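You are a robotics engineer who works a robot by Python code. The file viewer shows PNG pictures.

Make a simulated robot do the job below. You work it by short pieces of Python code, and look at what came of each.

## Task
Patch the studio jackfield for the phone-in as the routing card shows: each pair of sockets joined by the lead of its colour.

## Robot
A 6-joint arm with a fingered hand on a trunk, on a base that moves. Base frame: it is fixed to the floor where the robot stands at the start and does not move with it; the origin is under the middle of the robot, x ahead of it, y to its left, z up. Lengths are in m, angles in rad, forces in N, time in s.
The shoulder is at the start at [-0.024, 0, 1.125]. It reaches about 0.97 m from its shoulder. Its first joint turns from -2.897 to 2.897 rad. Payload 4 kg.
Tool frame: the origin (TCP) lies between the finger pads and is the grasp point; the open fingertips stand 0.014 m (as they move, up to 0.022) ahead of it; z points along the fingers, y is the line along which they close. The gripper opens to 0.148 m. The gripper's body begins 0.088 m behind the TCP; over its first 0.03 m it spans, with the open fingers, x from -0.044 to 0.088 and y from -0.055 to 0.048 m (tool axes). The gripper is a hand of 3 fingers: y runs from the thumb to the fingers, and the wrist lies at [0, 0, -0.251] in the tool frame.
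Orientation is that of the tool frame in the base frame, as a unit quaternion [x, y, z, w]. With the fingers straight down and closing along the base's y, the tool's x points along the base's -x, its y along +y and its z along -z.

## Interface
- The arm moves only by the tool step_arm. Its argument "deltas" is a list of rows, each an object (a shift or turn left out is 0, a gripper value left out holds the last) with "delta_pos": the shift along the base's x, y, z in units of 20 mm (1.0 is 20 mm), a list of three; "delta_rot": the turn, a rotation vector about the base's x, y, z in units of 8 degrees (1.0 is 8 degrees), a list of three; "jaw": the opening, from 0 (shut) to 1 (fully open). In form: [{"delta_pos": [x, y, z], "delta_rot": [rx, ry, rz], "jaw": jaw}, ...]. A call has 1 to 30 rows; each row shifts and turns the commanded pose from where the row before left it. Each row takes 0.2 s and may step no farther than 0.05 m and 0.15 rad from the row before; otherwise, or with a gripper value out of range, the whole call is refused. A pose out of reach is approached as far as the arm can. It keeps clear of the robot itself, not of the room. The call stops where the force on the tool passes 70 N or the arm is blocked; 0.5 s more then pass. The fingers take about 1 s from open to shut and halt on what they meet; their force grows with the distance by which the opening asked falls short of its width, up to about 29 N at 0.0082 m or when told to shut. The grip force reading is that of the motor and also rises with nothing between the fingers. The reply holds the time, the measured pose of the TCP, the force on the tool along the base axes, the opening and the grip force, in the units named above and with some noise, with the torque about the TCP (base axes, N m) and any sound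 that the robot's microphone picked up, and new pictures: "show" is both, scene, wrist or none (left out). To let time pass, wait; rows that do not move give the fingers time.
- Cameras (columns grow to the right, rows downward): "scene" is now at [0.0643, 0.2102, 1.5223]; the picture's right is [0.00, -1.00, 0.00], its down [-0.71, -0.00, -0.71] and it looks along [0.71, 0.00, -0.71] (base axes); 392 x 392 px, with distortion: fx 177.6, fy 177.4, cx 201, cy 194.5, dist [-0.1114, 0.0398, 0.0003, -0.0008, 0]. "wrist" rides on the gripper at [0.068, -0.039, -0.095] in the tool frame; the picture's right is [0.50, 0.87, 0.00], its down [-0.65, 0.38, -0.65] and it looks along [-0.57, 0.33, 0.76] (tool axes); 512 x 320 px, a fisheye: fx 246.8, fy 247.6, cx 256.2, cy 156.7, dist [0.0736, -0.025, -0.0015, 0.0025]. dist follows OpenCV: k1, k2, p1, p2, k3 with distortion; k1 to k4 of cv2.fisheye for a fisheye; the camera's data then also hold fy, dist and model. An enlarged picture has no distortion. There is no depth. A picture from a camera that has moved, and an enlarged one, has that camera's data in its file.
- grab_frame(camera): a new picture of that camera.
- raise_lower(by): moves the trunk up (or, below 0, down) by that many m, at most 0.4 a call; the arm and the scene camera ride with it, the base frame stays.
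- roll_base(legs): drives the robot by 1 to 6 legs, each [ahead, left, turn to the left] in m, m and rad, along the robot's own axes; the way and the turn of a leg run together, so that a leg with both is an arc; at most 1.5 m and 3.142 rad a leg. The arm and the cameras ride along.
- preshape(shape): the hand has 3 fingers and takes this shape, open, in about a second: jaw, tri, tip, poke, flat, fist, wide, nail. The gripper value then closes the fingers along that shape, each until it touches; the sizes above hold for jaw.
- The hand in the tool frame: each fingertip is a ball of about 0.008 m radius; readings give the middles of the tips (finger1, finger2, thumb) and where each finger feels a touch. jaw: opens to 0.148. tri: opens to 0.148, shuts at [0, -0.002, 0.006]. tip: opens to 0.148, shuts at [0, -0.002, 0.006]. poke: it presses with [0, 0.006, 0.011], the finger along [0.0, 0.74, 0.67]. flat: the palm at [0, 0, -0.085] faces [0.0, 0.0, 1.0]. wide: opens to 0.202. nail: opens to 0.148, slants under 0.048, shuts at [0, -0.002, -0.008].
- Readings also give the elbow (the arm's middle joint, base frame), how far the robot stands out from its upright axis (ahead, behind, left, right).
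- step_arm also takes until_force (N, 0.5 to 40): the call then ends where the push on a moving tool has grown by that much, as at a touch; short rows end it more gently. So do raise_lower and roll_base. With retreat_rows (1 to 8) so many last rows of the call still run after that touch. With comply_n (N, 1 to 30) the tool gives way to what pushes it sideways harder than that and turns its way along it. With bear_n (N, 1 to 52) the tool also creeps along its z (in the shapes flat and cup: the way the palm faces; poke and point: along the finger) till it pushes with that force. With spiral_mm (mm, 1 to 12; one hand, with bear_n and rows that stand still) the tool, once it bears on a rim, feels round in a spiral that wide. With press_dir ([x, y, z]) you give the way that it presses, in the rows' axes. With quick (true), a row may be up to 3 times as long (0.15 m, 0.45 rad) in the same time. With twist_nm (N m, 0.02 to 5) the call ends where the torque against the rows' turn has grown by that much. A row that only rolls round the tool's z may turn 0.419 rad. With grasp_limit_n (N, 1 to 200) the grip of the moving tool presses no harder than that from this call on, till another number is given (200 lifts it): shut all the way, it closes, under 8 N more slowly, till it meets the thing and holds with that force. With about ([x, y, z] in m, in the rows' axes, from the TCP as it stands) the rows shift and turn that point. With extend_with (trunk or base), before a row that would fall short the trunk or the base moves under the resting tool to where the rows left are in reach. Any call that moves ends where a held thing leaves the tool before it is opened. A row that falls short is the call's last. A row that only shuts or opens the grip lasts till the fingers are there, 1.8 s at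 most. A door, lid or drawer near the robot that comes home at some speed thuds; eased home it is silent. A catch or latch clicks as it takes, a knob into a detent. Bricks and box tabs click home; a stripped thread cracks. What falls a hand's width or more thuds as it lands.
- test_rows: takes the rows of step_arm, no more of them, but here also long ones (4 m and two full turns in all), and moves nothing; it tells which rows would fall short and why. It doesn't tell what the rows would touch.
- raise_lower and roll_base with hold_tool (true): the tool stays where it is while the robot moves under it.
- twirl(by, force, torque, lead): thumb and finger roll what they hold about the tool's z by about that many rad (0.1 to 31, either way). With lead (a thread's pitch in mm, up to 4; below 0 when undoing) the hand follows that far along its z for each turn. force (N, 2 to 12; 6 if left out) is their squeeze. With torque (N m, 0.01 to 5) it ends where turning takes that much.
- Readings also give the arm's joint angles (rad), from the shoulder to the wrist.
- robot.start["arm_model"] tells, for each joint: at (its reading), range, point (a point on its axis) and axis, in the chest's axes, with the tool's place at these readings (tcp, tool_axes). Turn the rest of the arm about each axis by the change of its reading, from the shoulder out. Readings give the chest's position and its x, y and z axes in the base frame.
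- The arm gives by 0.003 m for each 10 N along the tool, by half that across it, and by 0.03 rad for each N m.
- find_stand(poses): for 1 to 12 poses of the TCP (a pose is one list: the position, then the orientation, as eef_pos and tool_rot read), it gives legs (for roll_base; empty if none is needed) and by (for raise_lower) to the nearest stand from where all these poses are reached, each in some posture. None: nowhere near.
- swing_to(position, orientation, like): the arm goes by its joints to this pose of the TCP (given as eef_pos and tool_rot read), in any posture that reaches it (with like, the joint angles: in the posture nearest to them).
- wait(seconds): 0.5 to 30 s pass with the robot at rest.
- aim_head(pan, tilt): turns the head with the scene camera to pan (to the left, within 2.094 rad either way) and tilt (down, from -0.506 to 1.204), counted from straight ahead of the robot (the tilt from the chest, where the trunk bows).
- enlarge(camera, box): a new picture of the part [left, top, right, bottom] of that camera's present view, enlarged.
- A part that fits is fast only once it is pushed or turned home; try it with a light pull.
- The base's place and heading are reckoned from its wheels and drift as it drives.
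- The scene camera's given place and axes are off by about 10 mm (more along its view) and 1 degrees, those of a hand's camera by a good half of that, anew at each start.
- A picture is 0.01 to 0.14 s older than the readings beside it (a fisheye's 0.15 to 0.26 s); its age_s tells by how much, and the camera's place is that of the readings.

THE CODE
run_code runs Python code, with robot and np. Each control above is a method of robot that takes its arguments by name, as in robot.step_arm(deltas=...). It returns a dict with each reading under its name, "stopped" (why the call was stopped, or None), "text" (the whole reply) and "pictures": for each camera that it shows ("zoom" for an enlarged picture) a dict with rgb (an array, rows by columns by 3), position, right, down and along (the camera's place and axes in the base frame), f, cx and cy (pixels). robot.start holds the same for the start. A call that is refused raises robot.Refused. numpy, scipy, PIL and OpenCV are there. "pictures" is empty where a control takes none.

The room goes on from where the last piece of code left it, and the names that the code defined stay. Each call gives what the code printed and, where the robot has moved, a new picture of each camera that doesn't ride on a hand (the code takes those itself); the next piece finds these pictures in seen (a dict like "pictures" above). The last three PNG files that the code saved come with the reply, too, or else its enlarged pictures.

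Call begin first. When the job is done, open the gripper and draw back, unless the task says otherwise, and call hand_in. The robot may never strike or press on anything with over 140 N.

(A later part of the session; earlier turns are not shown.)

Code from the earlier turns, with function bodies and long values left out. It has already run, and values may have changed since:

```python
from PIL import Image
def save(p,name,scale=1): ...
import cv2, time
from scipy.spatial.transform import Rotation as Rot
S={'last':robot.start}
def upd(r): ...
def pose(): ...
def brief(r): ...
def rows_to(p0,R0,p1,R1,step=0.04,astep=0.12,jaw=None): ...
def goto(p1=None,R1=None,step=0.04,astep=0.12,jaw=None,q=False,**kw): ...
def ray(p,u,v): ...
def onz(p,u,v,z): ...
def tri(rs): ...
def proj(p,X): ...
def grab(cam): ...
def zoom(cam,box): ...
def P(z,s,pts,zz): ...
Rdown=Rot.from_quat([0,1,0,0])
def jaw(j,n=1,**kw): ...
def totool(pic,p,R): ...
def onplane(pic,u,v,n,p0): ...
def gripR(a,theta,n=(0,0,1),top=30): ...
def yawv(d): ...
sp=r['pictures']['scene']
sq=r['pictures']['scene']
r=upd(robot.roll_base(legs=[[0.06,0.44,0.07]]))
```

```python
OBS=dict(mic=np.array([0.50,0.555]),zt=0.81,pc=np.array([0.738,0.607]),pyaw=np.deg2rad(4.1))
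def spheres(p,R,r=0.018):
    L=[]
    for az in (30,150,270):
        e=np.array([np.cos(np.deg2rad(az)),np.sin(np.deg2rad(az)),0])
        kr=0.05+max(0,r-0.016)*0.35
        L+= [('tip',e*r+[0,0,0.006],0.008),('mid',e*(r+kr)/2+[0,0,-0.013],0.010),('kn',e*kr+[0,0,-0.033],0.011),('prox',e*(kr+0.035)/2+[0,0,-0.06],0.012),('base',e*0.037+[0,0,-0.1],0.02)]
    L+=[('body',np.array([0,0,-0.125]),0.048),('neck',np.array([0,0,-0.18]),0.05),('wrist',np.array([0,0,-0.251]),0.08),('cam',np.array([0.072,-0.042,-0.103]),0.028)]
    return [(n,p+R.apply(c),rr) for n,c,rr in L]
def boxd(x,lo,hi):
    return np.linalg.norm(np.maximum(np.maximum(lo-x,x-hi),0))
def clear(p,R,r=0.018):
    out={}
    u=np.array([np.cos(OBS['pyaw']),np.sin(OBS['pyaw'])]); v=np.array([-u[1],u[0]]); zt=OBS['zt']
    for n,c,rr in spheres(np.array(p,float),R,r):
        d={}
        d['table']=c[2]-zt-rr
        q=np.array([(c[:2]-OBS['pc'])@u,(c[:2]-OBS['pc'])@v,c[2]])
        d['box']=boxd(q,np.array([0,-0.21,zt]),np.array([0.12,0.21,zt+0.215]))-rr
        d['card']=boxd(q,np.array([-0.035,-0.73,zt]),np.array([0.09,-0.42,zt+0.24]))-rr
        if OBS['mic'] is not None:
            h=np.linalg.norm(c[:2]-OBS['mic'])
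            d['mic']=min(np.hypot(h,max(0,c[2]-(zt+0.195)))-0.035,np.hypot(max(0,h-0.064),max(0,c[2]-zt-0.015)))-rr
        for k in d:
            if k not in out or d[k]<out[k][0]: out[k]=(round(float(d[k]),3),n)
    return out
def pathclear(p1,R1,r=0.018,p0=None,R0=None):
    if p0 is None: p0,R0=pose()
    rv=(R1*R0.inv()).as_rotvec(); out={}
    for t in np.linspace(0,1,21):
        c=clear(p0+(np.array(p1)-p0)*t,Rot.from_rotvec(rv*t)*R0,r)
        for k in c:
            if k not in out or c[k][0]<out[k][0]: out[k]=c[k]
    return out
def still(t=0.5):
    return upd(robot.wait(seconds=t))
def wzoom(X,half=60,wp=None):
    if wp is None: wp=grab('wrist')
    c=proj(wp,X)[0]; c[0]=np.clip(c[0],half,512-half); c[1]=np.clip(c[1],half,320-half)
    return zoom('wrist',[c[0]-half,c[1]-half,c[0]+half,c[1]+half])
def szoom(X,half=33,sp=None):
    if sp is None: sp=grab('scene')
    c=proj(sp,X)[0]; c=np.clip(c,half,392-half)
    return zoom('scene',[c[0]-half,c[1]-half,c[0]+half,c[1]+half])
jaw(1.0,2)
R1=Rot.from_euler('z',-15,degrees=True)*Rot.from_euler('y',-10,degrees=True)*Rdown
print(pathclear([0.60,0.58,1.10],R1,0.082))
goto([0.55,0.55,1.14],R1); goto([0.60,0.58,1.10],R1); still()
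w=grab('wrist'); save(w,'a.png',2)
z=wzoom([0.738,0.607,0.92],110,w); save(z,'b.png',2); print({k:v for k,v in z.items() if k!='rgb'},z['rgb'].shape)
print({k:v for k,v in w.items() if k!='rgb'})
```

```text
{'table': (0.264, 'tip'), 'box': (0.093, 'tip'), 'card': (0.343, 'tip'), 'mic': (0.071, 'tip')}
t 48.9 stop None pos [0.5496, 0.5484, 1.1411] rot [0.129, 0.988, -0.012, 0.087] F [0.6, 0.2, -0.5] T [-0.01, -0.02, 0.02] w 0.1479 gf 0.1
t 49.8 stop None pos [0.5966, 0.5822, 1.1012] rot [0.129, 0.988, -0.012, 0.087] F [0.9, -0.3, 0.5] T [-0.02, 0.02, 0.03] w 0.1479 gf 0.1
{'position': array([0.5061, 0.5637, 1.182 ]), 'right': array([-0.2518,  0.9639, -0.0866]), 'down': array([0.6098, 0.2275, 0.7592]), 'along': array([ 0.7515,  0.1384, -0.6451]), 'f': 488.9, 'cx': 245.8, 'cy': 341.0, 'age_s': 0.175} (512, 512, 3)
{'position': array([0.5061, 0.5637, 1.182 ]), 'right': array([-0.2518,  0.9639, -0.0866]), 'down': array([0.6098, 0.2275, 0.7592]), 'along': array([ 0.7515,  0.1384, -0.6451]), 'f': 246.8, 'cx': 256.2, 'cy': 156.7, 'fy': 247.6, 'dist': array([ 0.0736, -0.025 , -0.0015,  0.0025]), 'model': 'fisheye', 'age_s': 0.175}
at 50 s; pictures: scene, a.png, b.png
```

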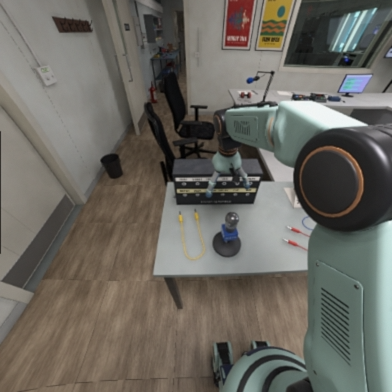

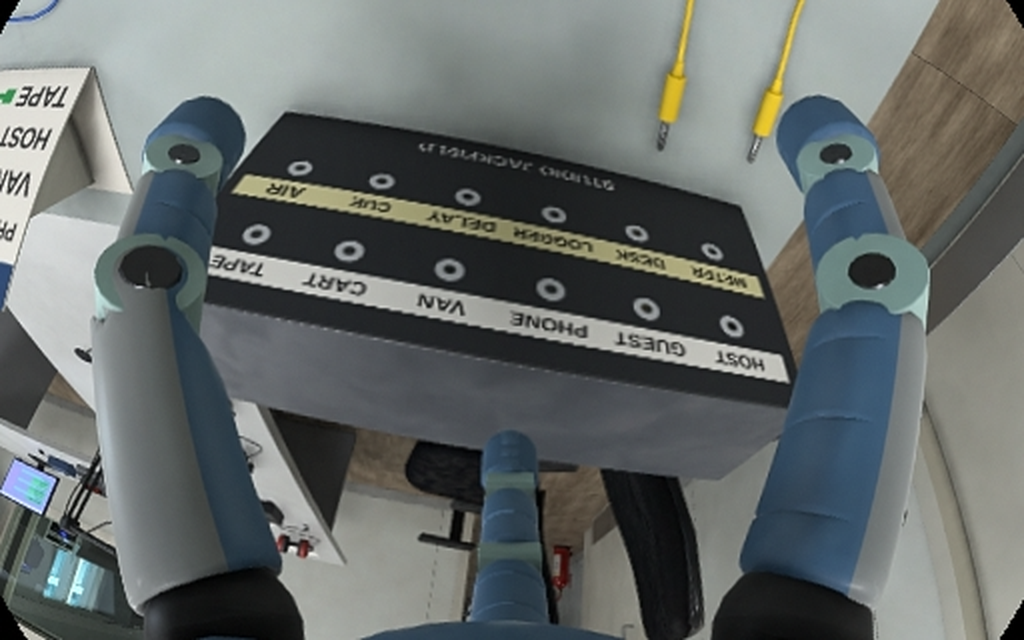

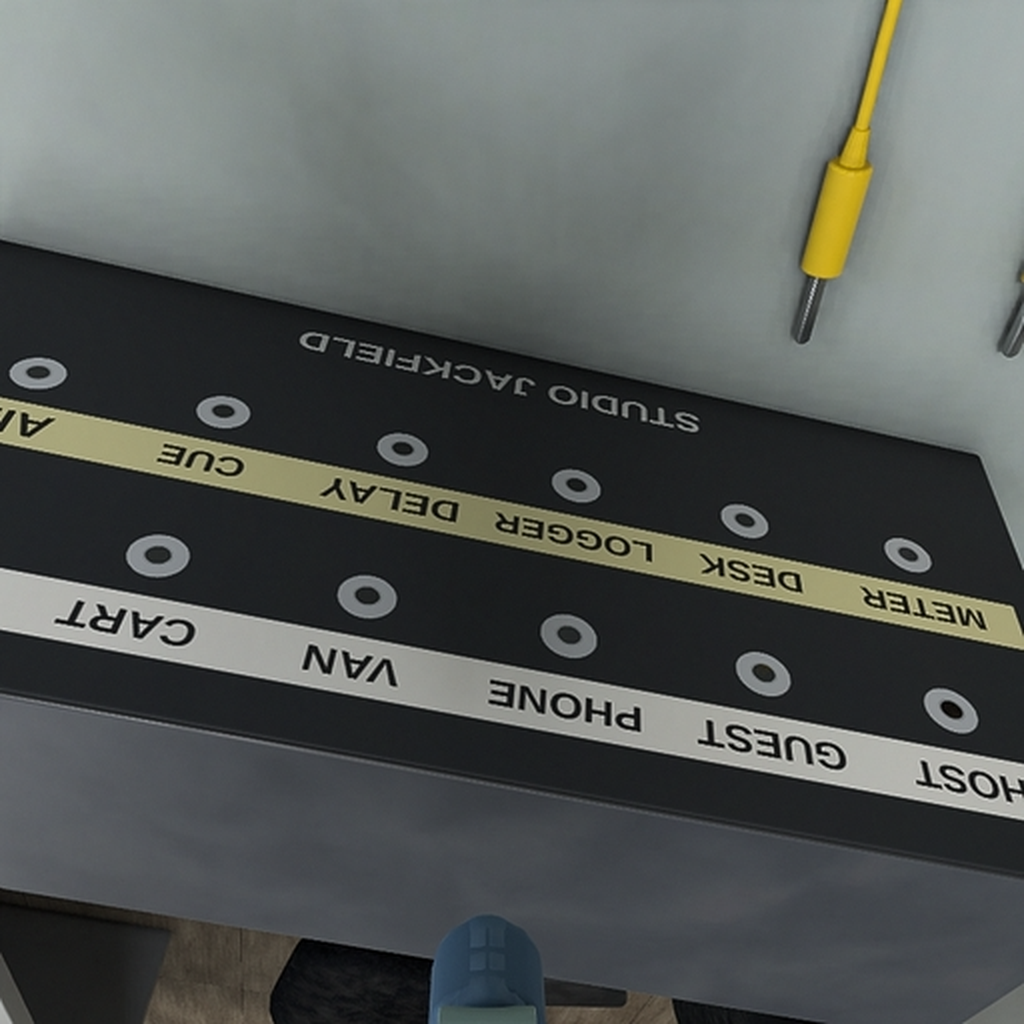

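```python
JF=dict(c=np.array([0.738,0.607,0.885]),yaw=np.deg2rad(4.1),pitch=0.062,dz=0.075)
def sock(row,col,J=None):
    J=J or JF
    v=np.array([-np.sin(J['yaw']),np.cos(J['yaw']),0])
    return J['c']+v*(3.5-col)*J['pitch']+np.array([0,0,J['dz']*row])
KEYS=[(r_,c_) for r_ in (0,1) for c_ in range(1,7)]
def rings(pic,up=1):
    im=pic['rgb']
    if up!=1: im=cv2.resize(im,None,fx=up,fy=up,interpolation=cv2.INTER_CUBIC)
    g=cv2.GaussianBlur(cv2.cvtColor(im,cv2.COLOR_RGB2GRAY),(0,0),0.8)
    out=[]
    for th in (70,85,100,60):
        cs,h=cv2.findContours((g>th).astype(np.uint8),cv2.RETR_CCOMP,cv2.CHAIN_APPROX_NONE)
        if h is None: continue
        for i,c in enumerate(cs):
            if h[0,i,3]!=-1 or len(c)<20: continue
            A=cv2.contourArea(c)
            if A<60: continue
            (x,y),(a,b),ang=cv2.fitEllipse(c)
            if min(a,b)<5 or max(a,b)/min(a,b)>3.2 or max(a,b)>0.45*g.shape[0]: continue
            pts=c[:,0,:]-[x,y]; t=np.deg2rad(ang); q=pts@np.array([[np.cos(t),-np.sin(t)],[np.sin(t),np.cos(t)]])
            e=np.sqrt((q[:,0]/(a/2))**2+(q[:,1]/(b/2))**2)-1
            if np.std(e)*min(a,b)/2>0.55*max(1,up*0.5): continue
            k=h[0,i,2]
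            if k==-1: continue
            m=cv2.moments(cs[k])
            if m['m00']<0.04*A or m['m00']>0.4*A: continue
            if np.hypot(m['m10']/m['m00']-x,m['m01']/m['m00']-y)>0.12*max(a,b): continue
            xx,yy=(x+0.5)/up-0.5,(y+0.5)/up-0.5
            if all(np.hypot(xx-o[0],yy-o[1])>3 for o in out): out.append((xx,yy,max(a,b)/up))
    return out
def match(pic,dets,tol=0.028,corr=None):
    q=corr(pic) if corr else pic
    res={}
    for (x,y,s_) in dets:
        o,d=ray(q,x,y); n=np.array([np.cos(JF['yaw']),np.sin(JF['yaw']),0]); X=o+d*((JF['c']-o)@n)/(d@n)
        ds=[np.linalg.norm(X-sock(*k)) for k in KEYS]; i=int(np.argmin(ds))
        dia=s_/pic['f']*((X-o)@pic['along'])
        if ds[i]<tol and 0.013<dia<0.034: res[KEYS[i]]=(x,y,X-sock(*KEYS[i]),dia)
    return res
m=match(z,rings(z))
for k in m: print(k,m[k])
m=match(w,rings(w,3))
for k in m: print(k,m[k])
```

```text
(1, 1) (475.0328369140625, 354.9232482910156, array([-0.0003,  0.0043, -0.003 ]), np.float64(0.020648990638546298))
(1, 2) (381.1742858886719, 336.5801696777344, array([ 0.0001, -0.0017, -0.0033]), np.float64(0.019605627856248597))
(1, 3) (283.9179992675781, 317.59173583984375, array([ 0.0006, -0.0078, -0.0035]), np.float64(0.018729720005468645))
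(1, 4) (183.0215301513672, 297.9856262207031, array([ 0.001 , -0.0141, -0.0037]), np.float64(0.019129608877515226))
(0, 1) (453.4725646972656, 277.14385986328125, array([-0.0003,  0.0043, -0.0079]), np.float64(0.019932719343564973))
(1, 5) (78.48749542236328, 277.52130126953125, array([ 0.0015, -0.0205, -0.0039]), np.float64(0.020354659554891436))
(0, 2) (371.7652587890625, 260.0716247558594, array([ 0.0001, -0.0017, -0.0082]), np.float64(0.01928513316994219))
(0, 3) (287.60272216796875, 242.49583435058594, array([ 0.0006, -0.0079, -0.0085]), np.float64(0.018675533551077334))
(0, 4) (200.8613739013672, 224.4029998779297, array([ 0.001 , -0.014 , -0.0087]), np.float64(0.018931476912050237))
(0, 5) (111.1800308227539, 205.57615661621094, array([ 0.0015, -0.0205, -0.0092]), np.float64(0.019888780149732884))
(1, 1) (365.3752848307292, 162.88113403320312, array([-0.0003,  0.0037, -0.0038]), np.float64(0.018997809006805127))
(1, 2) (322.82830810546875, 154.04766845703125, array([ 0.0002, -0.0022, -0.004 ]), np.float64(0.019276308679869594))
(1, 3) (274.97987874348956, 144.41185506184897, array([ 0.0006, -0.0084, -0.0042]), np.float64(0.019304635290703524))
(1, 4) (224.31636555989584, 134.54938761393228, array([ 0.0011, -0.0148, -0.0044]), np.float64(0.01927755808045981))
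(0, 1) (355.6492513020833, 125.44408162434895, array([-0.0003,  0.0038, -0.0088]), np.float64(0.01889596599558004))
(1, 5) (174.2039591471354, 125.13435872395833, array([ 0.0015, -0.0212, -0.0047]), np.float64(0.019343460155204873))
(0, 2) (317.95827229817706, 116.23323567708333, array([ 0.0002, -0.0022, -0.0091]), np.float64(0.019023888063950323))
(0, 3) (276.6117757161458, 106.9456278483073, array([ 0.0006, -0.0086, -0.0094]), np.float64(0.018756185697880668))
(0, 4) (233.41878255208334, 98.15391031901042, array([ 0.0011, -0.0149, -0.0097]), np.float64(0.018763188833005828))
(0, 5) (190.4166259765625, 90.31789143880208, array([ 0.0015, -0.0213, -0.0099]), np.float64(0.01909784803709077))
at 50 s; pictures: none, as the robot has not moved
```

```python
JF.update(c=np.array([0.7388,0.596,0.8765]),pitch=0.068,dz=0.08)
OBS['pc']=JF['c'][:2].copy()
VIEWS=[]
def camray(pic,x,y):
    o,d=ray(pic,x,y); Rc=np.stack([pic['right'],pic['down'],pic['along']],1); return Rc.T@d
def collect(store=VIEWS,corr=None):
    still(0.6); w=grab('wrist'); obs={}
    uv=proj(w,np.array([sock(*k) for k in KEYS]))
    vis=[i for i in range(12) if 12<uv[i,0]<500 and 12<uv[i,1]<308 and (sock(*KEYS[i])-w['position'])@w['along']>0]
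    done=set()
    for i in vis:
        if i in done: continue
        c=uv[i].copy(); half=55; c[0]=np.clip(c[0],half,512-half); c[1]=np.clip(c[1],half,320-half)
        z=zoom('wrist',[c[0]-half,c[1]-half,c[0]+half,c[1]+half])
        for k,vv in match(z,rings(z),corr=corr).items():
            obs[k]=camray(z,vv[0],vv[1]); done.add(KEYS.index(k))
        done.add(i)
    store.append(dict(pos=np.array(w['position']),Rc=np.stack([w['right'],w['down'],w['along']],1),obs=obs,pose=pose(),w=w))
    print('view',len(store),'rings',sorted(obs))
    return w
def safe_goto(p1,R1,r=0.082,margin=0.03,**kw):
    c=pathclear(p1,R1,r)
    if min(v[0] for v in c.values())<margin: print('NOT MOVED, clearance',c); return None
    return goto(p1,R1,**kw)
def Rz(d): return Rot.from_euler('z',d,degrees=True)
def Ry(d): return Rot.from_euler('y',d,degrees=True)
def Rx(d): return Rot.from_euler('x',d,degrees=True)
collect()
for p1,R1 in [([0.62,0.72,1.10],Rz(-40)*Rdown),([0.62,0.50,1.10],Rz(15)*Ry(-5)*Rdown),([0.62,0.38,1.10],Rz(20)*Ry(10)*Rdown),([0.64,0.64,1.10],Ry(-20)*Rz(-80)*Rdown)]:
    if safe_goto(p1,R1): collect()
print(S['last']['joint angles'])
```

```text
view 1 rings [(0, 1), (0, 2), (0, 3), (0, 4), (0, 5), (0, 6), (1, 1), (1, 2), (1, 3), (1, 4), (1, 5), (1, 6)]
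t 52.1 stop None pos [0.6227, 0.7201, 1.0991] rot [0.345, 0.939, 0.001, -0.004] F [-0.2, -0.2, -0.2] T [0.02, 0.01, -0.02] w 0.1479 gf 0.0
view 2 rings [(0, 1), (0, 2), (0, 3), (0, 4), (0, 5), (0, 6), (1, 1), (1, 2), (1, 3), (1, 4), (1, 5)]
t 54.9 stop None pos [0.622, 0.4992, 1.0974] rot [-0.133, 0.99, 0.005, 0.044] F [-0.4, 0.6, -1.1] T [0.03, 0.02, -0.01] w 0.1479 gf 0.0
view 3 rings [(0, 1), (0, 2), (0, 3), (0, 4), (0, 5), (0, 6), (1, 1), (1, 2), (1, 3), (1, 4), (1, 5), (1, 6)]
t 56.5 stop None pos [0.618, 0.3818, 1.1019] rot [-0.171, 0.981, -0.011, -0.085] F [0.7, 0.1, 0.2] T [0.01, 0.03, 0.03] w 0.1479 gf 0.0
view 4 rings [(0, 3), (0, 4), (0, 5), (0, 6), (1, 2), (1, 3), (1, 4), (1, 5), (1, 6)]
t 60.7 stop None pos [0.6399, 0.6373, 1.101] rot [0.633, 0.754, 0.114, 0.131] F [0.0, -0.2, -0.5] T [-0.01, 0.02, 0.01] w 0.1479 gf 0.0
view 5 rings [(0, 2), (0, 3), (0, 4), (0, 5), (0, 6), (1, 2), (1, 3), (1, 4), (1, 5), (1, 6)]
[-0.332, 0.44, 0.0, 1.36, -0.209, 0.897, 0.305]
at 61 s; pictures: scene, 092_zoom.png, 093_zoom.png, 094_zoom.png
```

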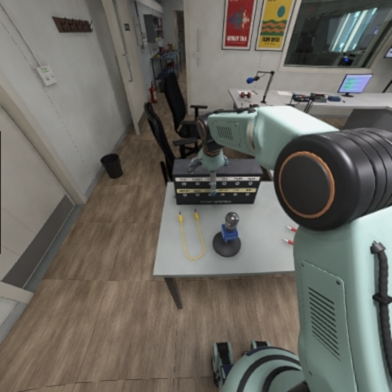

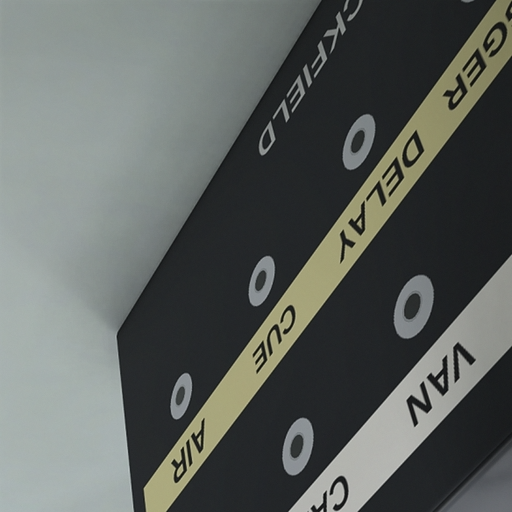

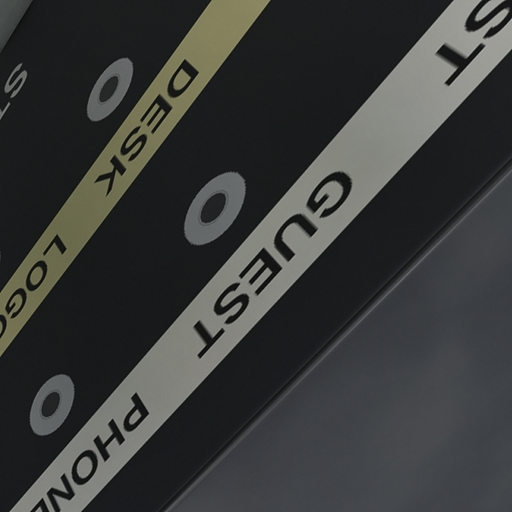

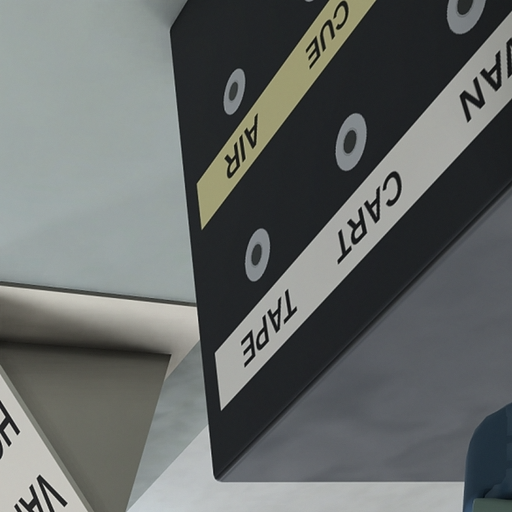

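```python
from scipy.optimize import least_squares
for p1,R1 in [([0.66,0.64,1.13],gripR(yawv(4),20)),([0.70,0.66,1.14],gripR(yawv(4),35)),([0.68,0.72,1.13],gripR(yawv(35),35)),([0.66,0.50,1.13],gripR(yawv(50),45))]:
    if safe_goto(p1,R1): w=collect()
save(w,'a.png',2)
print(S['last']['joint angles'])
def fit(views,x0=None,fixcam=None):
    def unpack(x):
        return dict(c=x[:3],yaw=x[3],pitch=x[4],dz=x[5]),x[6:9],Rot.from_rotvec(x[9:12]).as_matrix()
    def res(x,per=False):
        J,t,dR=unpack(x); out=[]
        for V in views:
            o=V['pos']+V['Rc']@t; Rc=V['Rc']@dR; e=[]
            for k,d in V['obs'].items():
                X=Rc.T@(sock(*k,J)-o); e.append(X-d*(X@d))
            out.append(np.array(e).reshape(-1,3))
        if per: return out
        return np.concatenate([np.concatenate(out).ravel()*1000,t/0.005*0.3,x[9:12]/0.01*0.3])
    x0=np.r_[JF['c'],JF['yaw'],JF['pitch'],JF['dz'],np.zeros(6)]
    s=least_squares(res,x0,loss='soft_l1')
    for e in res(s.x,True): 
        if len(e): print(len(e),'mean mm',e.mean(0)*1000,'rms',np.sqrt((e**2).sum(1).mean())*1000)
    return unpack(s.x),s.x
(Jf,tc,dRc),x=fit(VIEWS); print(Jf,np.rad2deg(Jf['yaw']),tc,np.rad2deg(x[9:12]))
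```

```text
t 63.7 stop None pos [0.6627, 0.6403, 1.1278] rot [0.943, 0.285, 0.169, 0.039] F [-0.1, 0.0, -0.2] T [0.04, 0.02, 0.0] w 0.1479 gf 0.0
view 6 rings []
t 65.4 stop None pos [0.6993, 0.6604, 1.1399] rot [0.912, 0.279, 0.293, 0.066] F [0.6, 0.6, -0.3] T [0.01, -0.02, -0.03] w 0.1479 gf 0.1
view 7 rings []
t 67.5 stop None pos [0.6805, 0.7188, 1.1317] rot [0.803, 0.513, 0.304, -0.013] F [0.3, 0.5, 0.3] T [-0.01, 0.04, -0.01] w 0.1479 gf 0.1
view 8 rings [(1, 1), (1, 2)]
t 69.7 stop None pos [0.6582, 0.5015, 1.1309] rot [0.71, 0.593, 0.375, -0.064] F [0.5, -0.3, 0.2] T [0.01, 0.02, -0.03] w 0.1479 gf 0.1
view 9 rings [(0, 3), (0, 4), (0, 5), (0, 6), (1, 3), (1, 4), (1, 5), (1, 6)]
[0.185, 0.342, 0.0, 1.597, 0.953, 0.836, -0.529]
12 mean mm [1.1555 0.3679 0.1335] rms 1.3161731014661233
11 mean mm [-0.2543 -0.0686 -0.0426] rms 0.3614167462493078
12 mean mm [-0.3739 -0.2437 -0.0126] rms 0.4872789863339646
9 mean mm [-0.1313 -0.2348  0.0614] rms 0.3343642642924429
10 mean mm [-0.017   0.2995  0.0581] rms 0.3741815090491008
2 mean mm [1.8853 0.4533 0.4598] rms 1.9969238322900267
8 mean mm [-0.4096 -0.2772 -0.1912] rms 0.5686531772893527
{'c': array([0.726 , 0.5962, 0.8975]), 'yaw': np.float64(0.06542596425477236), 'pitch': np.float64(0.06406369316919439), 'dz': np.float64(0.0750018462975747)} 3.7486316223722427 [ 0.0006  0.0026 -0.0011] [-0.052  -0.1336  0.1626]
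at 70 s; pictures: scene, a.png
```

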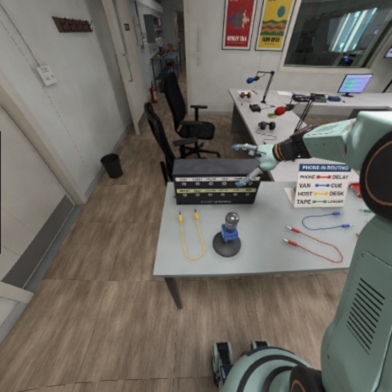

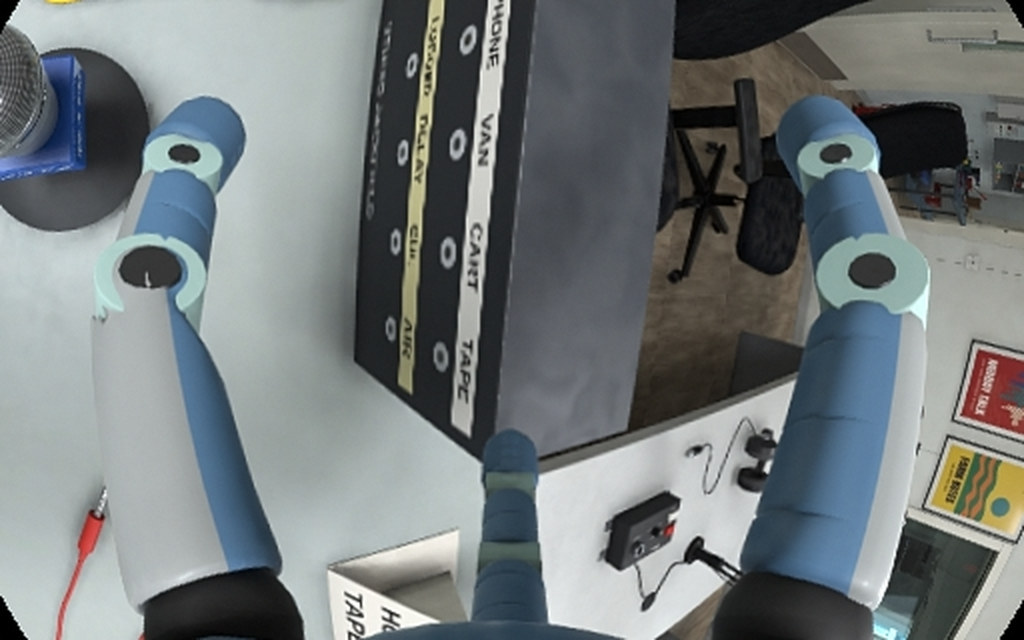

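```python
JF.update(Jf); OBS['pc']=JF['c'][:2].copy(); OBS['pyaw']=JF['yaw']
CAL=dict(t=tc,dR=dRc)
def corr(pic):
    q=dict(pic); Rc=np.stack([pic['right'],pic['down'],pic['along']],1)
    q['position']=np.array(pic['position'])+Rc@CAL['t']; M=Rc@CAL['dR']
    q['right'],q['down'],q['along']=M[:,0],M[:,1],M[:,2]
    return q
w1=corr(VIEWS[0]['w']); w3=corr(VIEWS[2]['w'])
print('box corners by panel plane',[onplane(w1,u/2,v/2,yawv(3.75),JF['c']) for u,v in [(287,113),(741,207),(790,405)]])
safe_goto([0.56,0.25,1.13],gripR(yawv(65),20))
safe_goto([0.56,0.25,0.98],gripR(yawv(65),20)); still()
wa=grab('wrist'); save(wa,'a.png',2)
za=wzoom([0.55,0.235,0.82],80,wa); save(za,'b.png',2)
safe_goto([0.50,0.16,0.95],gripR(yawv(65),45)); still()
wb=grab('wrist'); zb=wzoom([0.55,0.235,0.82],80,wb); save(zb,'c.png',2)
```

```text
box corners by panel plane [array([0.7396, 0.3894, 0.8212]), array([0.7125, 0.8028, 0.8209]), array([0.7134, 0.7883, 1.0295])]
t 72.1 stop None pos [0.5615, 0.2481, 1.1264] rot [0.663, 0.727, 0.168, -0.056] F [0.5, -0.7, -0.4] T [0.01, 0.02, 0.01] w 0.1479 gf 0.1
t 73.2 stop None pos [0.5605, 0.2528, 0.9829] rot [0.667, 0.725, 0.164, -0.051] F [-0.4, -0.8, 0.2] T [-0.03, 0.03, 0.02] w 0.1479 gf 0.0
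t 75.0 stop None pos [0.4997, 0.1576, 0.9489] rot [0.625, 0.681, 0.364, -0.113] F [0.5, -0.2, -0.3] T [-0.01, 0.01, -0.03] w 0.1479 gf 0.1
at 75 s; pictures: scene, a.png, b.png, c.png
```

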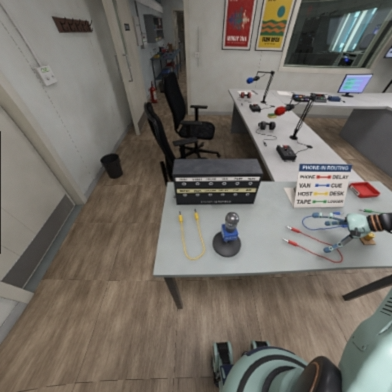

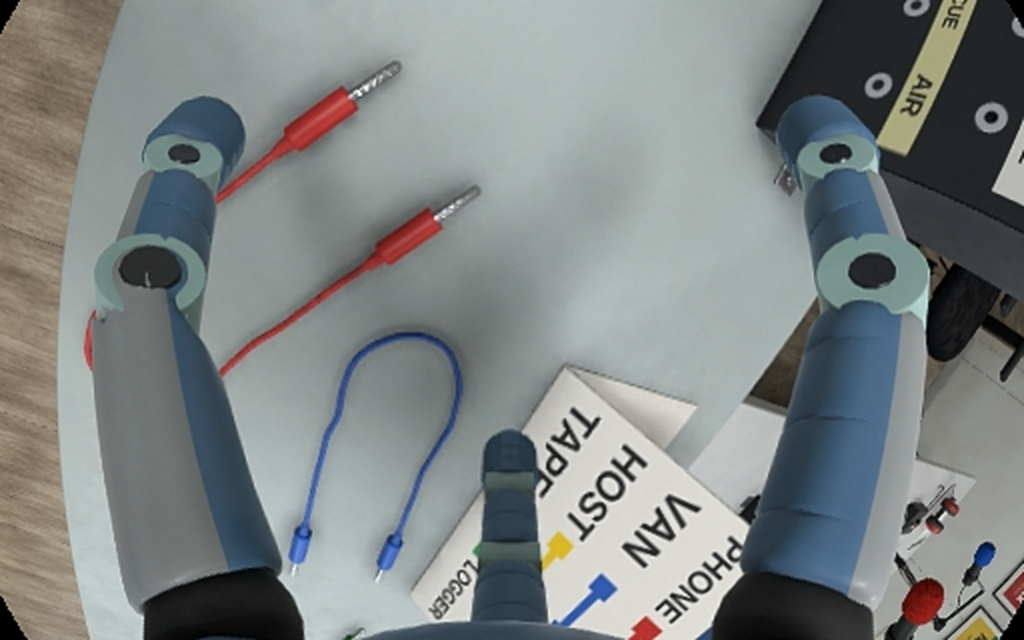

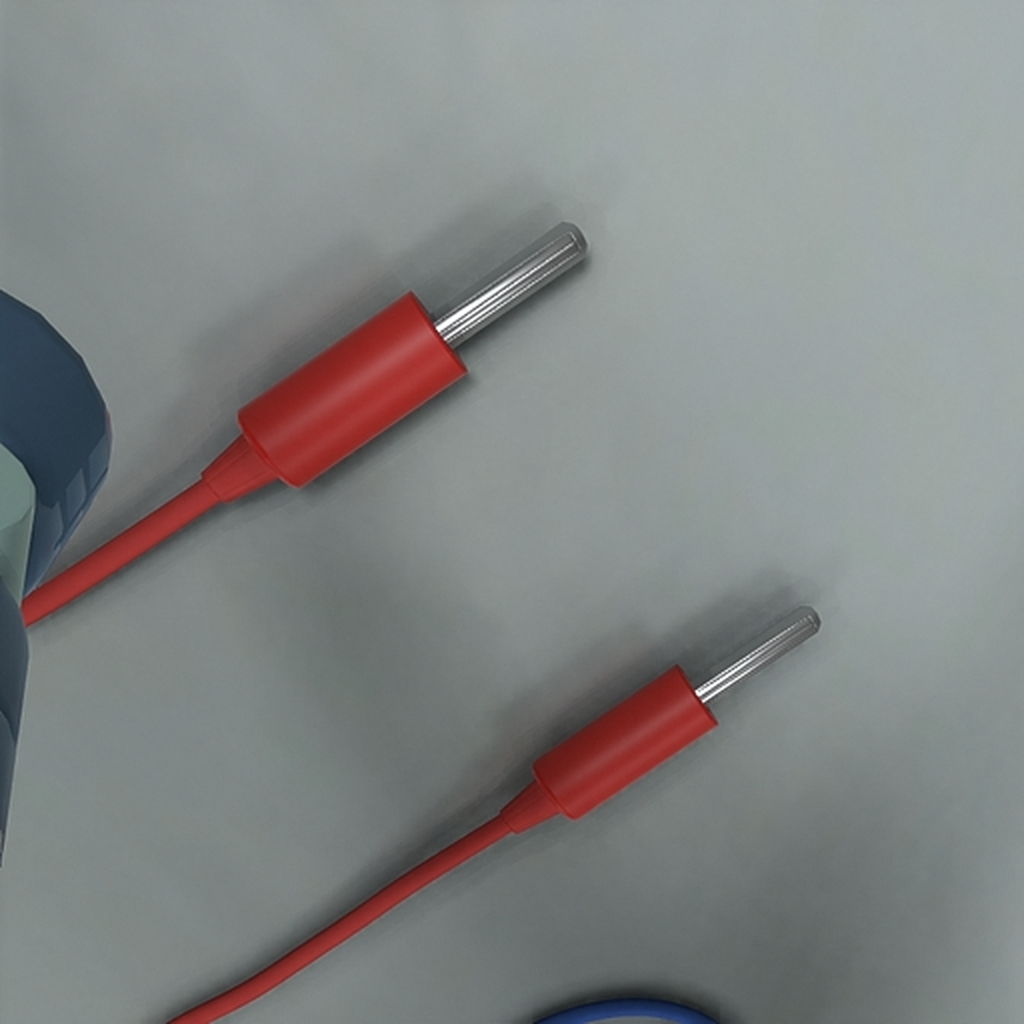

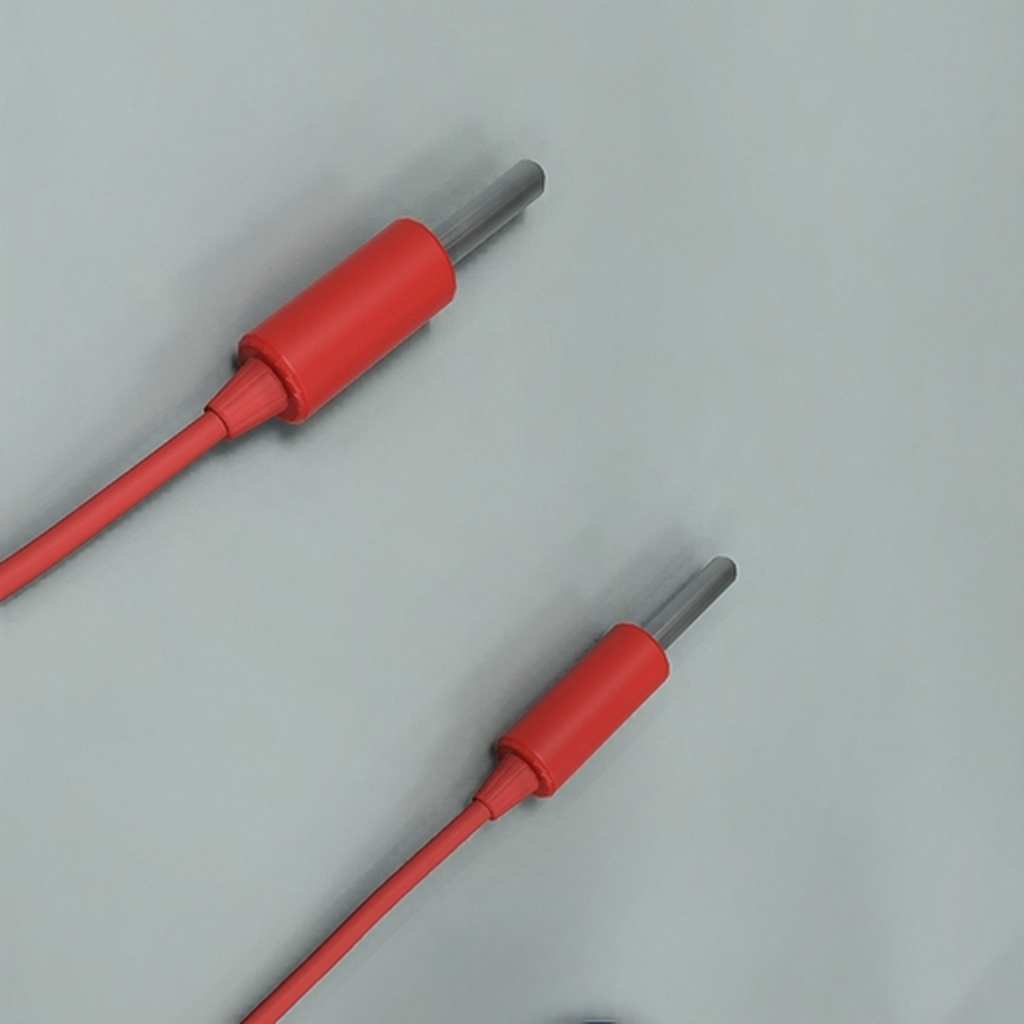

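```python
A,B=corr(za),corr(zb)
def T2(pa,pb,s=2): 
    return tri([ray(A,(pa[0]+.5)/s-.5,(pa[1]+.5)/s-.5),ray(B,(pb[0]+.5)/s-.5,(pb[1]+.5)/s-.5)])
pts={}
for k,(pa,pb) in dict(tip=((578,236),(534,173)),front=((440,333),(430,256)),rear=((268,453),(270,381)),rel=((211,488),(217,422)),
   tip1=((814,616),(727,566)),front1=((698,695),(643,648)),rear1=((553,795),(524,769)),rel1=((508,822),(484,809))).items():
    pts[k],e=T2(pa,pb); print(k,pts[k],np.array(e)*1000)
for a_,b_ in [('tip','front'),('front','rear'),('rear','rel'),('tip1','front1'),('front1','rear1'),('rear1','rel1')]: print(a_,b_,np.linalg.norm(pts[a_]-pts[b_]))
dep=(pts['front']-A['position'])@A['along']; print('dia',np.hypot(55,81)/2/A['f']*dep,'pin',np.hypot(22,32)/2/A['f']*dep, 'cable',27/2/A['f']*dep)
```

```text
tip [0.523  0.2877 0.826 ] [0.0143 0.0143]
front [0.5096 0.2621 0.8288] [0.0742 0.0742]
rear [0.493  0.2296 0.8273] [0.1338 0.1338]
rel [0.4874 0.2195 0.8275] [0.0997 0.0997]
tip1 [0.5938 0.2512 0.8255] [0.2394 0.2394]
front1 [0.5797 0.2259 0.8274] [0.5348 0.5348]
rear1 [0.5632 0.1932 0.8275] [0.5594 0.5594]
rel1 [0.5581 0.1832 0.8266] [0.2322 0.2322]
tip front 0.029071180823295302
front rear 0.03648428789630631
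rear rel 0.011572875787179204
tip1 front1 0.029086725365953366
front1 rear1 0.036631784931191895
rear1 rel1 0.011201426456971047
dia 0.016758683500363546 pin 0.006646941514871619 cable 0.004621521214087427
at 75 s; pictures: none, as the robot has not moved
```

```python
from scipy.spatial import ConvexHull
OBS['zt']=0.820
PL=dict(R=0.008,L=0.0365,pin=0.030,rp=0.0032,rel=0.012,r1=0.0048,r2=0.003)
def cmask(rgb,col):
    h=cv2.cvtColor(cv2.GaussianBlur(rgb,(0,0),0.7),cv2.COLOR_RGB2HSV).astype(int); H,Sx,V=h[...,0],h[...,1],h[...,2]
    m={'red':((H<9)|(H>171))&(Sx>115)&(V>45),'yellow':(H>17)&(H<32)&(Sx>140)&(V>60),
       'green':(H>55)&(H<82)&(Sx>105)&(V>30),'blue':(H>106)&(H<122)&(Sx>135)&(V>55)}[col]
    return cv2.morphologyEx(m.astype(np.uint8),cv2.MORPH_CLOSE,np.ones((3,3),np.uint8))
def fingermask(rgb):
    h=cv2.cvtColor(cv2.GaussianBlur(rgb,(0,0),0.7),cv2.COLOR_RGB2HSV).astype(int); H,Sx,V=h[...,0],h[...,1],h[...,2]
    return ((H>95)&(H<=109)&(Sx>55)&(V>35)).astype(np.uint8)
def circ(c,a,r,n=28):
    b=np.cross(a,[0.13,0.21,0.97]); b/=np.linalg.norm(b); d=np.cross(a,b); t=np.linspace(0,2*np.pi,n,endpoint=False)
    return c+r*(np.outer(np.cos(t),b)+np.outer(np.sin(t),d))
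def pproj(p,X):
    X=np.atleast_2d(X)-p['position']; z=X@p['along']
    return np.stack([p['cx']+p['f']*(X@p['right'])/z,p['cy']+p['f']*(X@p['down'])/z],1)
def parts(F,a):
    B=F-a*PL['L']
    return [np.vstack([circ(F,a,PL['R']),circ(B+a*0.0006,a,PL['R']),circ(B,a,PL['R']-0.0006)]),
            np.vstack([circ(B,a,PL['r1']),circ(B-a*PL['rel'],a,PL['r2'])]),
            np.vstack([circ(F,a,PL['rp']),circ(F+a*(PL['pin']-0.002),a,PL['rp']),circ(F+a*PL['pin'],a,PL['rp']-0.0014)])]
def sdist(poly,pts):
    eq=ConvexHull(poly).equations; return (pts@eq[:,:2].T+eq[:,2]).max(1)
def edgepts(pic,col):
    m=cmask(pic['rgb'],col); fm=fingermask(pic['rgb'])*(1-m)
    fm=cv2.dilate(cv2.morphologyEx(fm,cv2.MORPH_OPEN,np.ones((5,5),np.uint8)),np.ones((13,13),np.uint8))
    cs,_=cv2.findContours(m,cv2.RETR_EXTERNAL,cv2.CHAIN_APPROX_NONE); cs=[c[:,0,:] for c in cs if len(c)>25]
    if not cs: return np.zeros((0,2))
    p=np.vstack(cs); ok=(fm[p[:,1],p[:,0]]==0)&(p.min(1)>1)&(p[:,0]<m.shape[1]-2)&(p[:,1]<m.shape[0]-2)
    return p[ok].astype(float)
def avec(yaw,pit): return np.array([np.cos(yaw)*np.cos(pit),np.sin(yaw)*np.cos(pit),np.sin(pit)])
def fitplug(pics,col,F0,a0,table=False,prior=None,gates=(0.006,0.003,0.0015,0.001),verbose=True):
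    E=[edgepts(p,col) for p in pics]
    x=np.r_[F0,np.arctan2(a0[1],a0[0]),np.arcsin(a0[2])]
    def sd(x,p,e):
        F,a=x[:3],avec(x[3],x[4]); pa=parts(F,a); sc=((F-a*0.018-p['position'])@p['along'])/p['f']
        return (np.minimum(sdist(pproj(p,pa[0]),e),sdist(pproj(p,pa[1]),e))+0.5)*sc
    for g in gates:
        F,a=x[:3],avec(x[3],x[4]); Es=[]
        for p,e in zip(pics,E):
            if len(e):
                d=sd(x,p,e); sc=((F-p['position'])@p['along'])/p['f']
                cab=pproj(p,np.vstack([circ(F-a*(PL['L']+PL['rel']-0.002),a,0.006),circ(F-a*0.075,a,0.012)]))
                ok=(np.abs(d)<g)&(sdist(cab,e)>0)&(sdist(pproj(p,parts(F,a)[2]),e)*sc>0.0006); e=e[ok]
                e=e[::max(1,len(e)//200)]
            Es.append(e)
        def res(x):
            o=[sd(x,p,e)*1000 for p,e in zip(pics,Es) if len(e)]
            if table: o.append([(x[2]-OBS['zt']-PL['R'])*1000*30,x[4]*300])
            if prior: o.append(prior(x[:3],avec(x[3],x[4])))
            return np.concatenate(o)
        nE=sum(len(e) for e in Es)
        def loss(zz):
            rho=np.empty((3,len(zz))); s=g*1000/3; u=zz/s**2
            rho[0]=s**2*np.log1p(u); rho[1]=1/(1+u); rho[2]=-1/(1+u)**2/s**2
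            rho[0,nE:]=zz[nE:]; rho[1,nE:]=1; rho[2,nE:]=0
            return rho
        s=least_squares(res,x,loss=loss,x_scale=[.001,.001,.001,.03,.03],diff_step=None); x=s.x
    r=res(x)[:nE]
    if verbose: print('fit F',x[:3],'yaw %.1f pitch %.1f'%tuple(np.rad2deg(x[3:])),'n',[len(e) for e in Es],'rms %.2f mm'%np.sqrt((r**2).mean()))
    return x[:3].copy(),avec(x[3],x[4])
def overlay(p,F=None,a=None,pts=(),s=2):
    im=cv2.resize(p['rgb'],None,fx=s,fy=s,interpolation=cv2.INTER_CUBIC)
    if F is not None:
        for pa in parts(F,a):
            q=(pproj(p,pa)+0.5)*s-0.5; q=q[ConvexHull(q).vertices]
            cv2.polylines(im,[np.round(q*8).astype(np.int32)],True,(255,0,255),1,cv2.LINE_AA,3)
    for X in pts:
        q=(pproj(p,X)[0]+0.5)*s-0.5; cv2.drawMarker(im,(int(round(q[0])),int(round(q[1]))),(0,255,255),cv2.MARKER_CROSS,14,1)
    return im
def show(name,*ims):
    H=max(i.shape[0] for i in ims); Image.fromarray(np.hstack([np.pad(i,((0,H-i.shape[0]),(0,0),(0,0))) for i in ims])).save(name)
F,a=fitplug([A,B],'red',pts['front'],yawv(63))
fitplug([A],'red',pts['front'],yawv(63)); fitplug([B],'red',pts['front'],yawv(63))
fitplug([A,B],'red',pts['front1'],yawv(63))
show('a.png',overlay(A,F,a,s=1.5),overlay(B,F,a,s=1.5))
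```

```text
fit F [0.5105 0.2614 0.8257] yaw 61.5 pitch -4.0 n [177, 156] rms 0.47 mm
fit F [0.5101 0.259  0.8011] yaw 61.9 pitch -12.6 n [217] rms 0.28 mm
fit F [0.5169 0.271  0.8087] yaw 64.0 pitch 11.3 n [239] rms 0.37 mm
fit F [0.5814 0.2248 0.8249] yaw 60.7 pitch -2.6 n [195, 118] rms 0.56 mm
at 75 s; pictures: a.png
```

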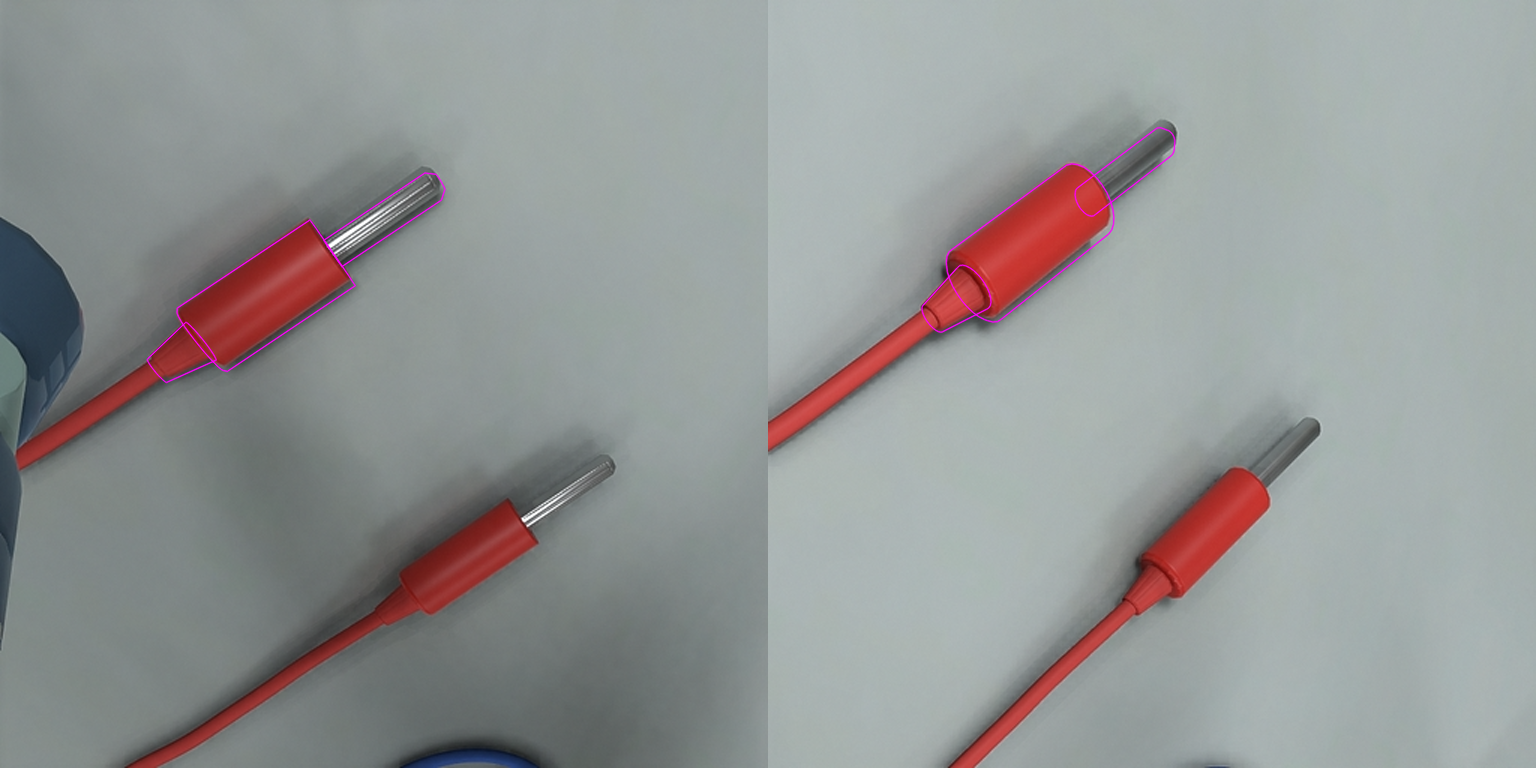

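```python
def crop(p,X,half=110):
    c=pproj(p,X)[0]; x0=int(np.clip(c[0]-half,0,p['rgb'].shape[1]-2*half)); y0=int(np.clip(c[1]-half,0,p['rgb'].shape[0]-2*half))
    q=dict(p); q['rgb']=p['rgb'][y0:y0+2*half,x0:x0+2*half].copy(); q['cx']=p['cx']-x0; q['cy']=p['cy']-y0; return q
for R_ in (0.007,0.0075,0.008):
    for L_ in (0.035,0.036,0.037):
        PL.update(R=R_,L=L_,r1=0.0045,r2=0.0028); print(R_,L_,end=' '); F,a=fitplug([A,B],'red',pts['front'],yawv(63))
PL.update(R=0.0075,L=0.036); F,a=fitplug([A,B],'red',pts['front'],yawv(63))
ims=[]
for p in (A,B):
    q=crop(p,F-a*0.01); im=overlay(q,F,a,s=3.5)
    for e in edgepts(q,'red'): cv2.circle(im,tuple(np.round((e+0.5)*3.5-0.5).astype(int).tolist()),1,(0,255,0),-1)
    ims.append(im)
show('a.png',*ims)
```

```text
0.007 0.035 fit F [0.5086 0.2606 0.8296] yaw 63.1 pitch 4.3 n [226, 237] rms 0.28 mm
0.007 0.036 fit F [0.5093 0.2615 0.8278] yaw 62.7 pitch 1.0 n [243, 234] rms 0.26 mm
0.007 0.037 fit F [0.5098 0.262  0.8263] yaw 62.3 pitch -3.2 n [252, 230] rms 0.27 mm
0.0075 0.035 fit F [0.5094 0.2615 0.8266] yaw 62.9 pitch 1.6 n [238, 234] rms 0.33 mm
0.0075 0.036 fit F [0.5097 0.2618 0.8256] yaw 62.5 pitch -2.2 n [244, 230] rms 0.28 mm
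0.0075 0.037 fit F [0.5099 0.2621 0.8251] yaw 62.4 pitch -3.2 n [258, 232] rms 0.31 mm
0.008 0.035 fit F [0.5103 0.2611 0.8269] yaw 61.7 pitch 1.3 n [159, 163] rms 0.42 mm
0.008 0.036 fit F [0.5105 0.2613 0.8255] yaw 61.2 pitch -4.5 n [171, 156] rms 0.40 mm
0.008 0.037 fit F [0.5107 0.2615 0.8249] yaw 61.3 pitch -3.2 n [184, 148] rms 0.47 mm
fit F [0.5097 0.2618 0.8256] yaw 62.5 pitch -2.2 n [244, 230] rms 0.28 mm
at 75 s; pictures: a.png
```

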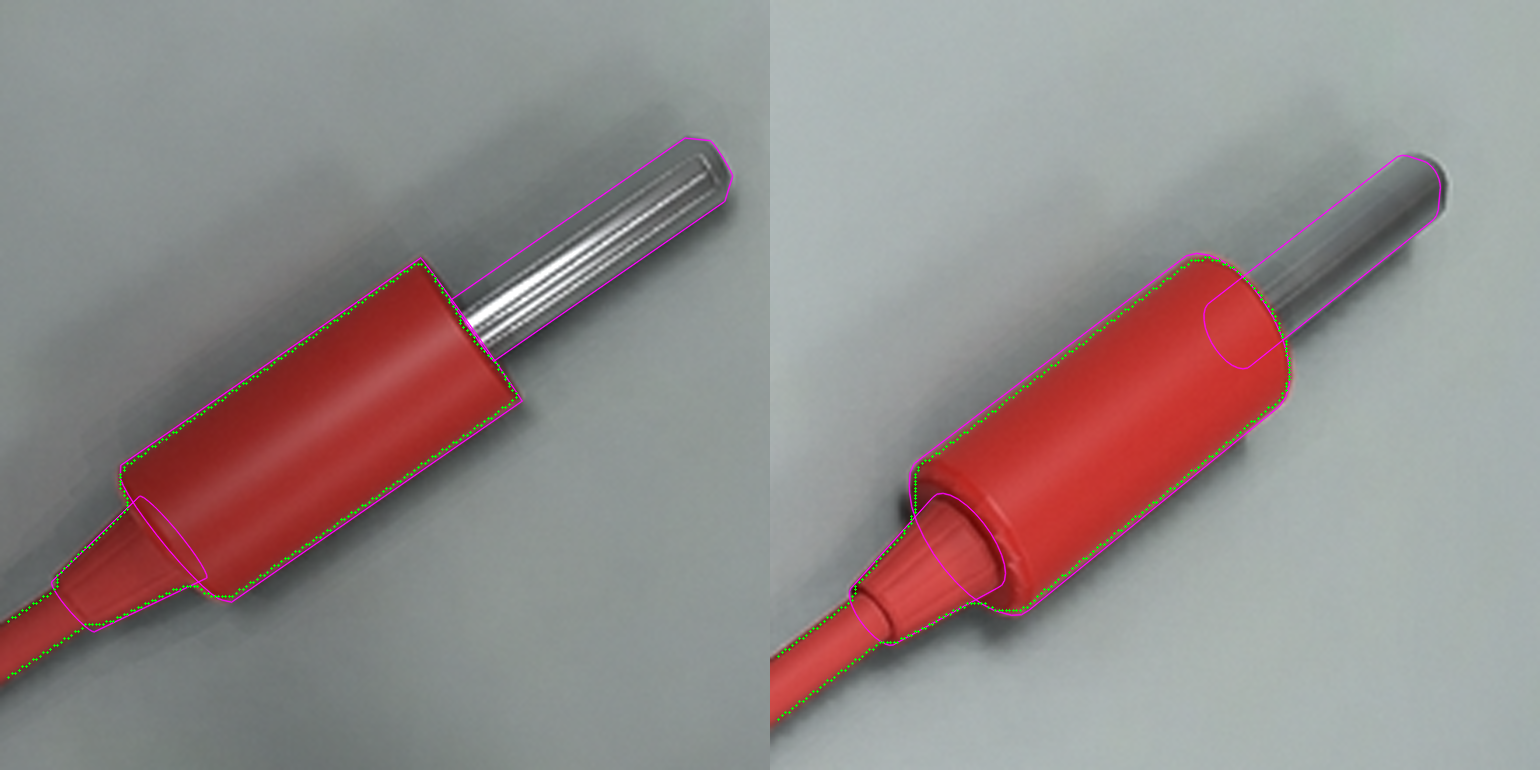

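```python
import inspect
_src=None
def sdfix(): pass
PL.update(R=0.0073,L=0.0357,r1=0.0044,r2=0.0027)
OBS['zt']=0.8195
ET=np.array([np.cos(np.pi/6),0.5,0])
def pinchpt(r): return -ET*0.5*r+np.array([0,0,0.006])
def jawfor(r): return (2*r-0.016)/0.148
def pickpose(F,a,theta=50,back=0.0265,h=0.0,ropen=0.0225):
    R=gripR(a,theta); Pp=F-a*back
    p=Pp-R.apply(pinchpt(0.017))
    p[2]+= (OBS['zt']+0.008+h)-(p+R.apply(pinchpt(ropen)))[2]
    return p,R
def settle(p1,R1,n=2,tol=0.0006):
    for i in range(n):
        p,R=pose()
        if np.linalg.norm(p-p1)<tol and (R1*R.inv()).magnitude()<0.005: break
        goto(p1,R1,q=True)
    p,R=pose(); print('settled err mm',(p-p1)*1000,'deg',np.rad2deg((R*R1.inv()).as_rotvec()))
F,a=fitplug([A,B],'red',pts['front'],yawv(63),table=True)
p1,R1=pickpose(F,a,h=0.05)
goto(None,None,jaw=jawfor(0.0225)); jaw(jawfor(0.0225),2)
safe_goto(p1,R1,r=0.0225)
p1,R1=pickpose(F,a,h=0.022); goto(p1,R1,step=0.015); settle(p1,R1); still()
w=grab('wrist'); z=corr(wzoom(F-a*0.015,70,w))
F2,a2=fitplug([z],'red',F,a,table=True)
p,R=pose(); tips=R.apply(np.array(S['last']['fingertips']))+p; print(tips)
zs=szoom(F-a*0.02)
show('a.png',overlay(z,F2,a2,tips,s=1.6),overlay(zs,s=2))
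```

```text
fit F [0.5094 0.2615 0.8268] yaw 62.7 pitch -0.0 n [243, 232] rms 0.18 mm
t 78.0 stop None pos [0.4999, 0.1579, 0.9485] rot [0.626, 0.681, 0.363, -0.112] F [-1.0, -0.8, -0.4] T [0.0, -0.01, -0.03] w 0.0284 gf 0.0
t 79.6 stop None pos [0.4985, 0.2425, 0.8895] rot [0.624, 0.657, 0.404, -0.122] F [-0.8, -0.3, 0.8] T [0.01, 0.01, -0.01] w 0.0293 gf 0.1
t 80.5 stop None pos [0.4953, 0.2376, 0.863] rot [0.625, 0.655, 0.407, -0.118] F [0.0, -0.4, 0.7] T [0.02, -0.01, -0.01] w 0.0293 gf 0.0
settled err mm [ 0.3457 -1.4619 -0.1746] deg [ 0.0501  0.3374 -0.044 ]
fit F [0.5086 0.2615 0.8268] yaw 62.6 pitch -0.0 n [313] rms 0.16 mm
[[0.5069 0.2539 0.8748]
 [0.5142 0.2269 0.8498]
 [0.4796 0.2437 0.8498]]
at 82 s; pictures: scene, a.png
```

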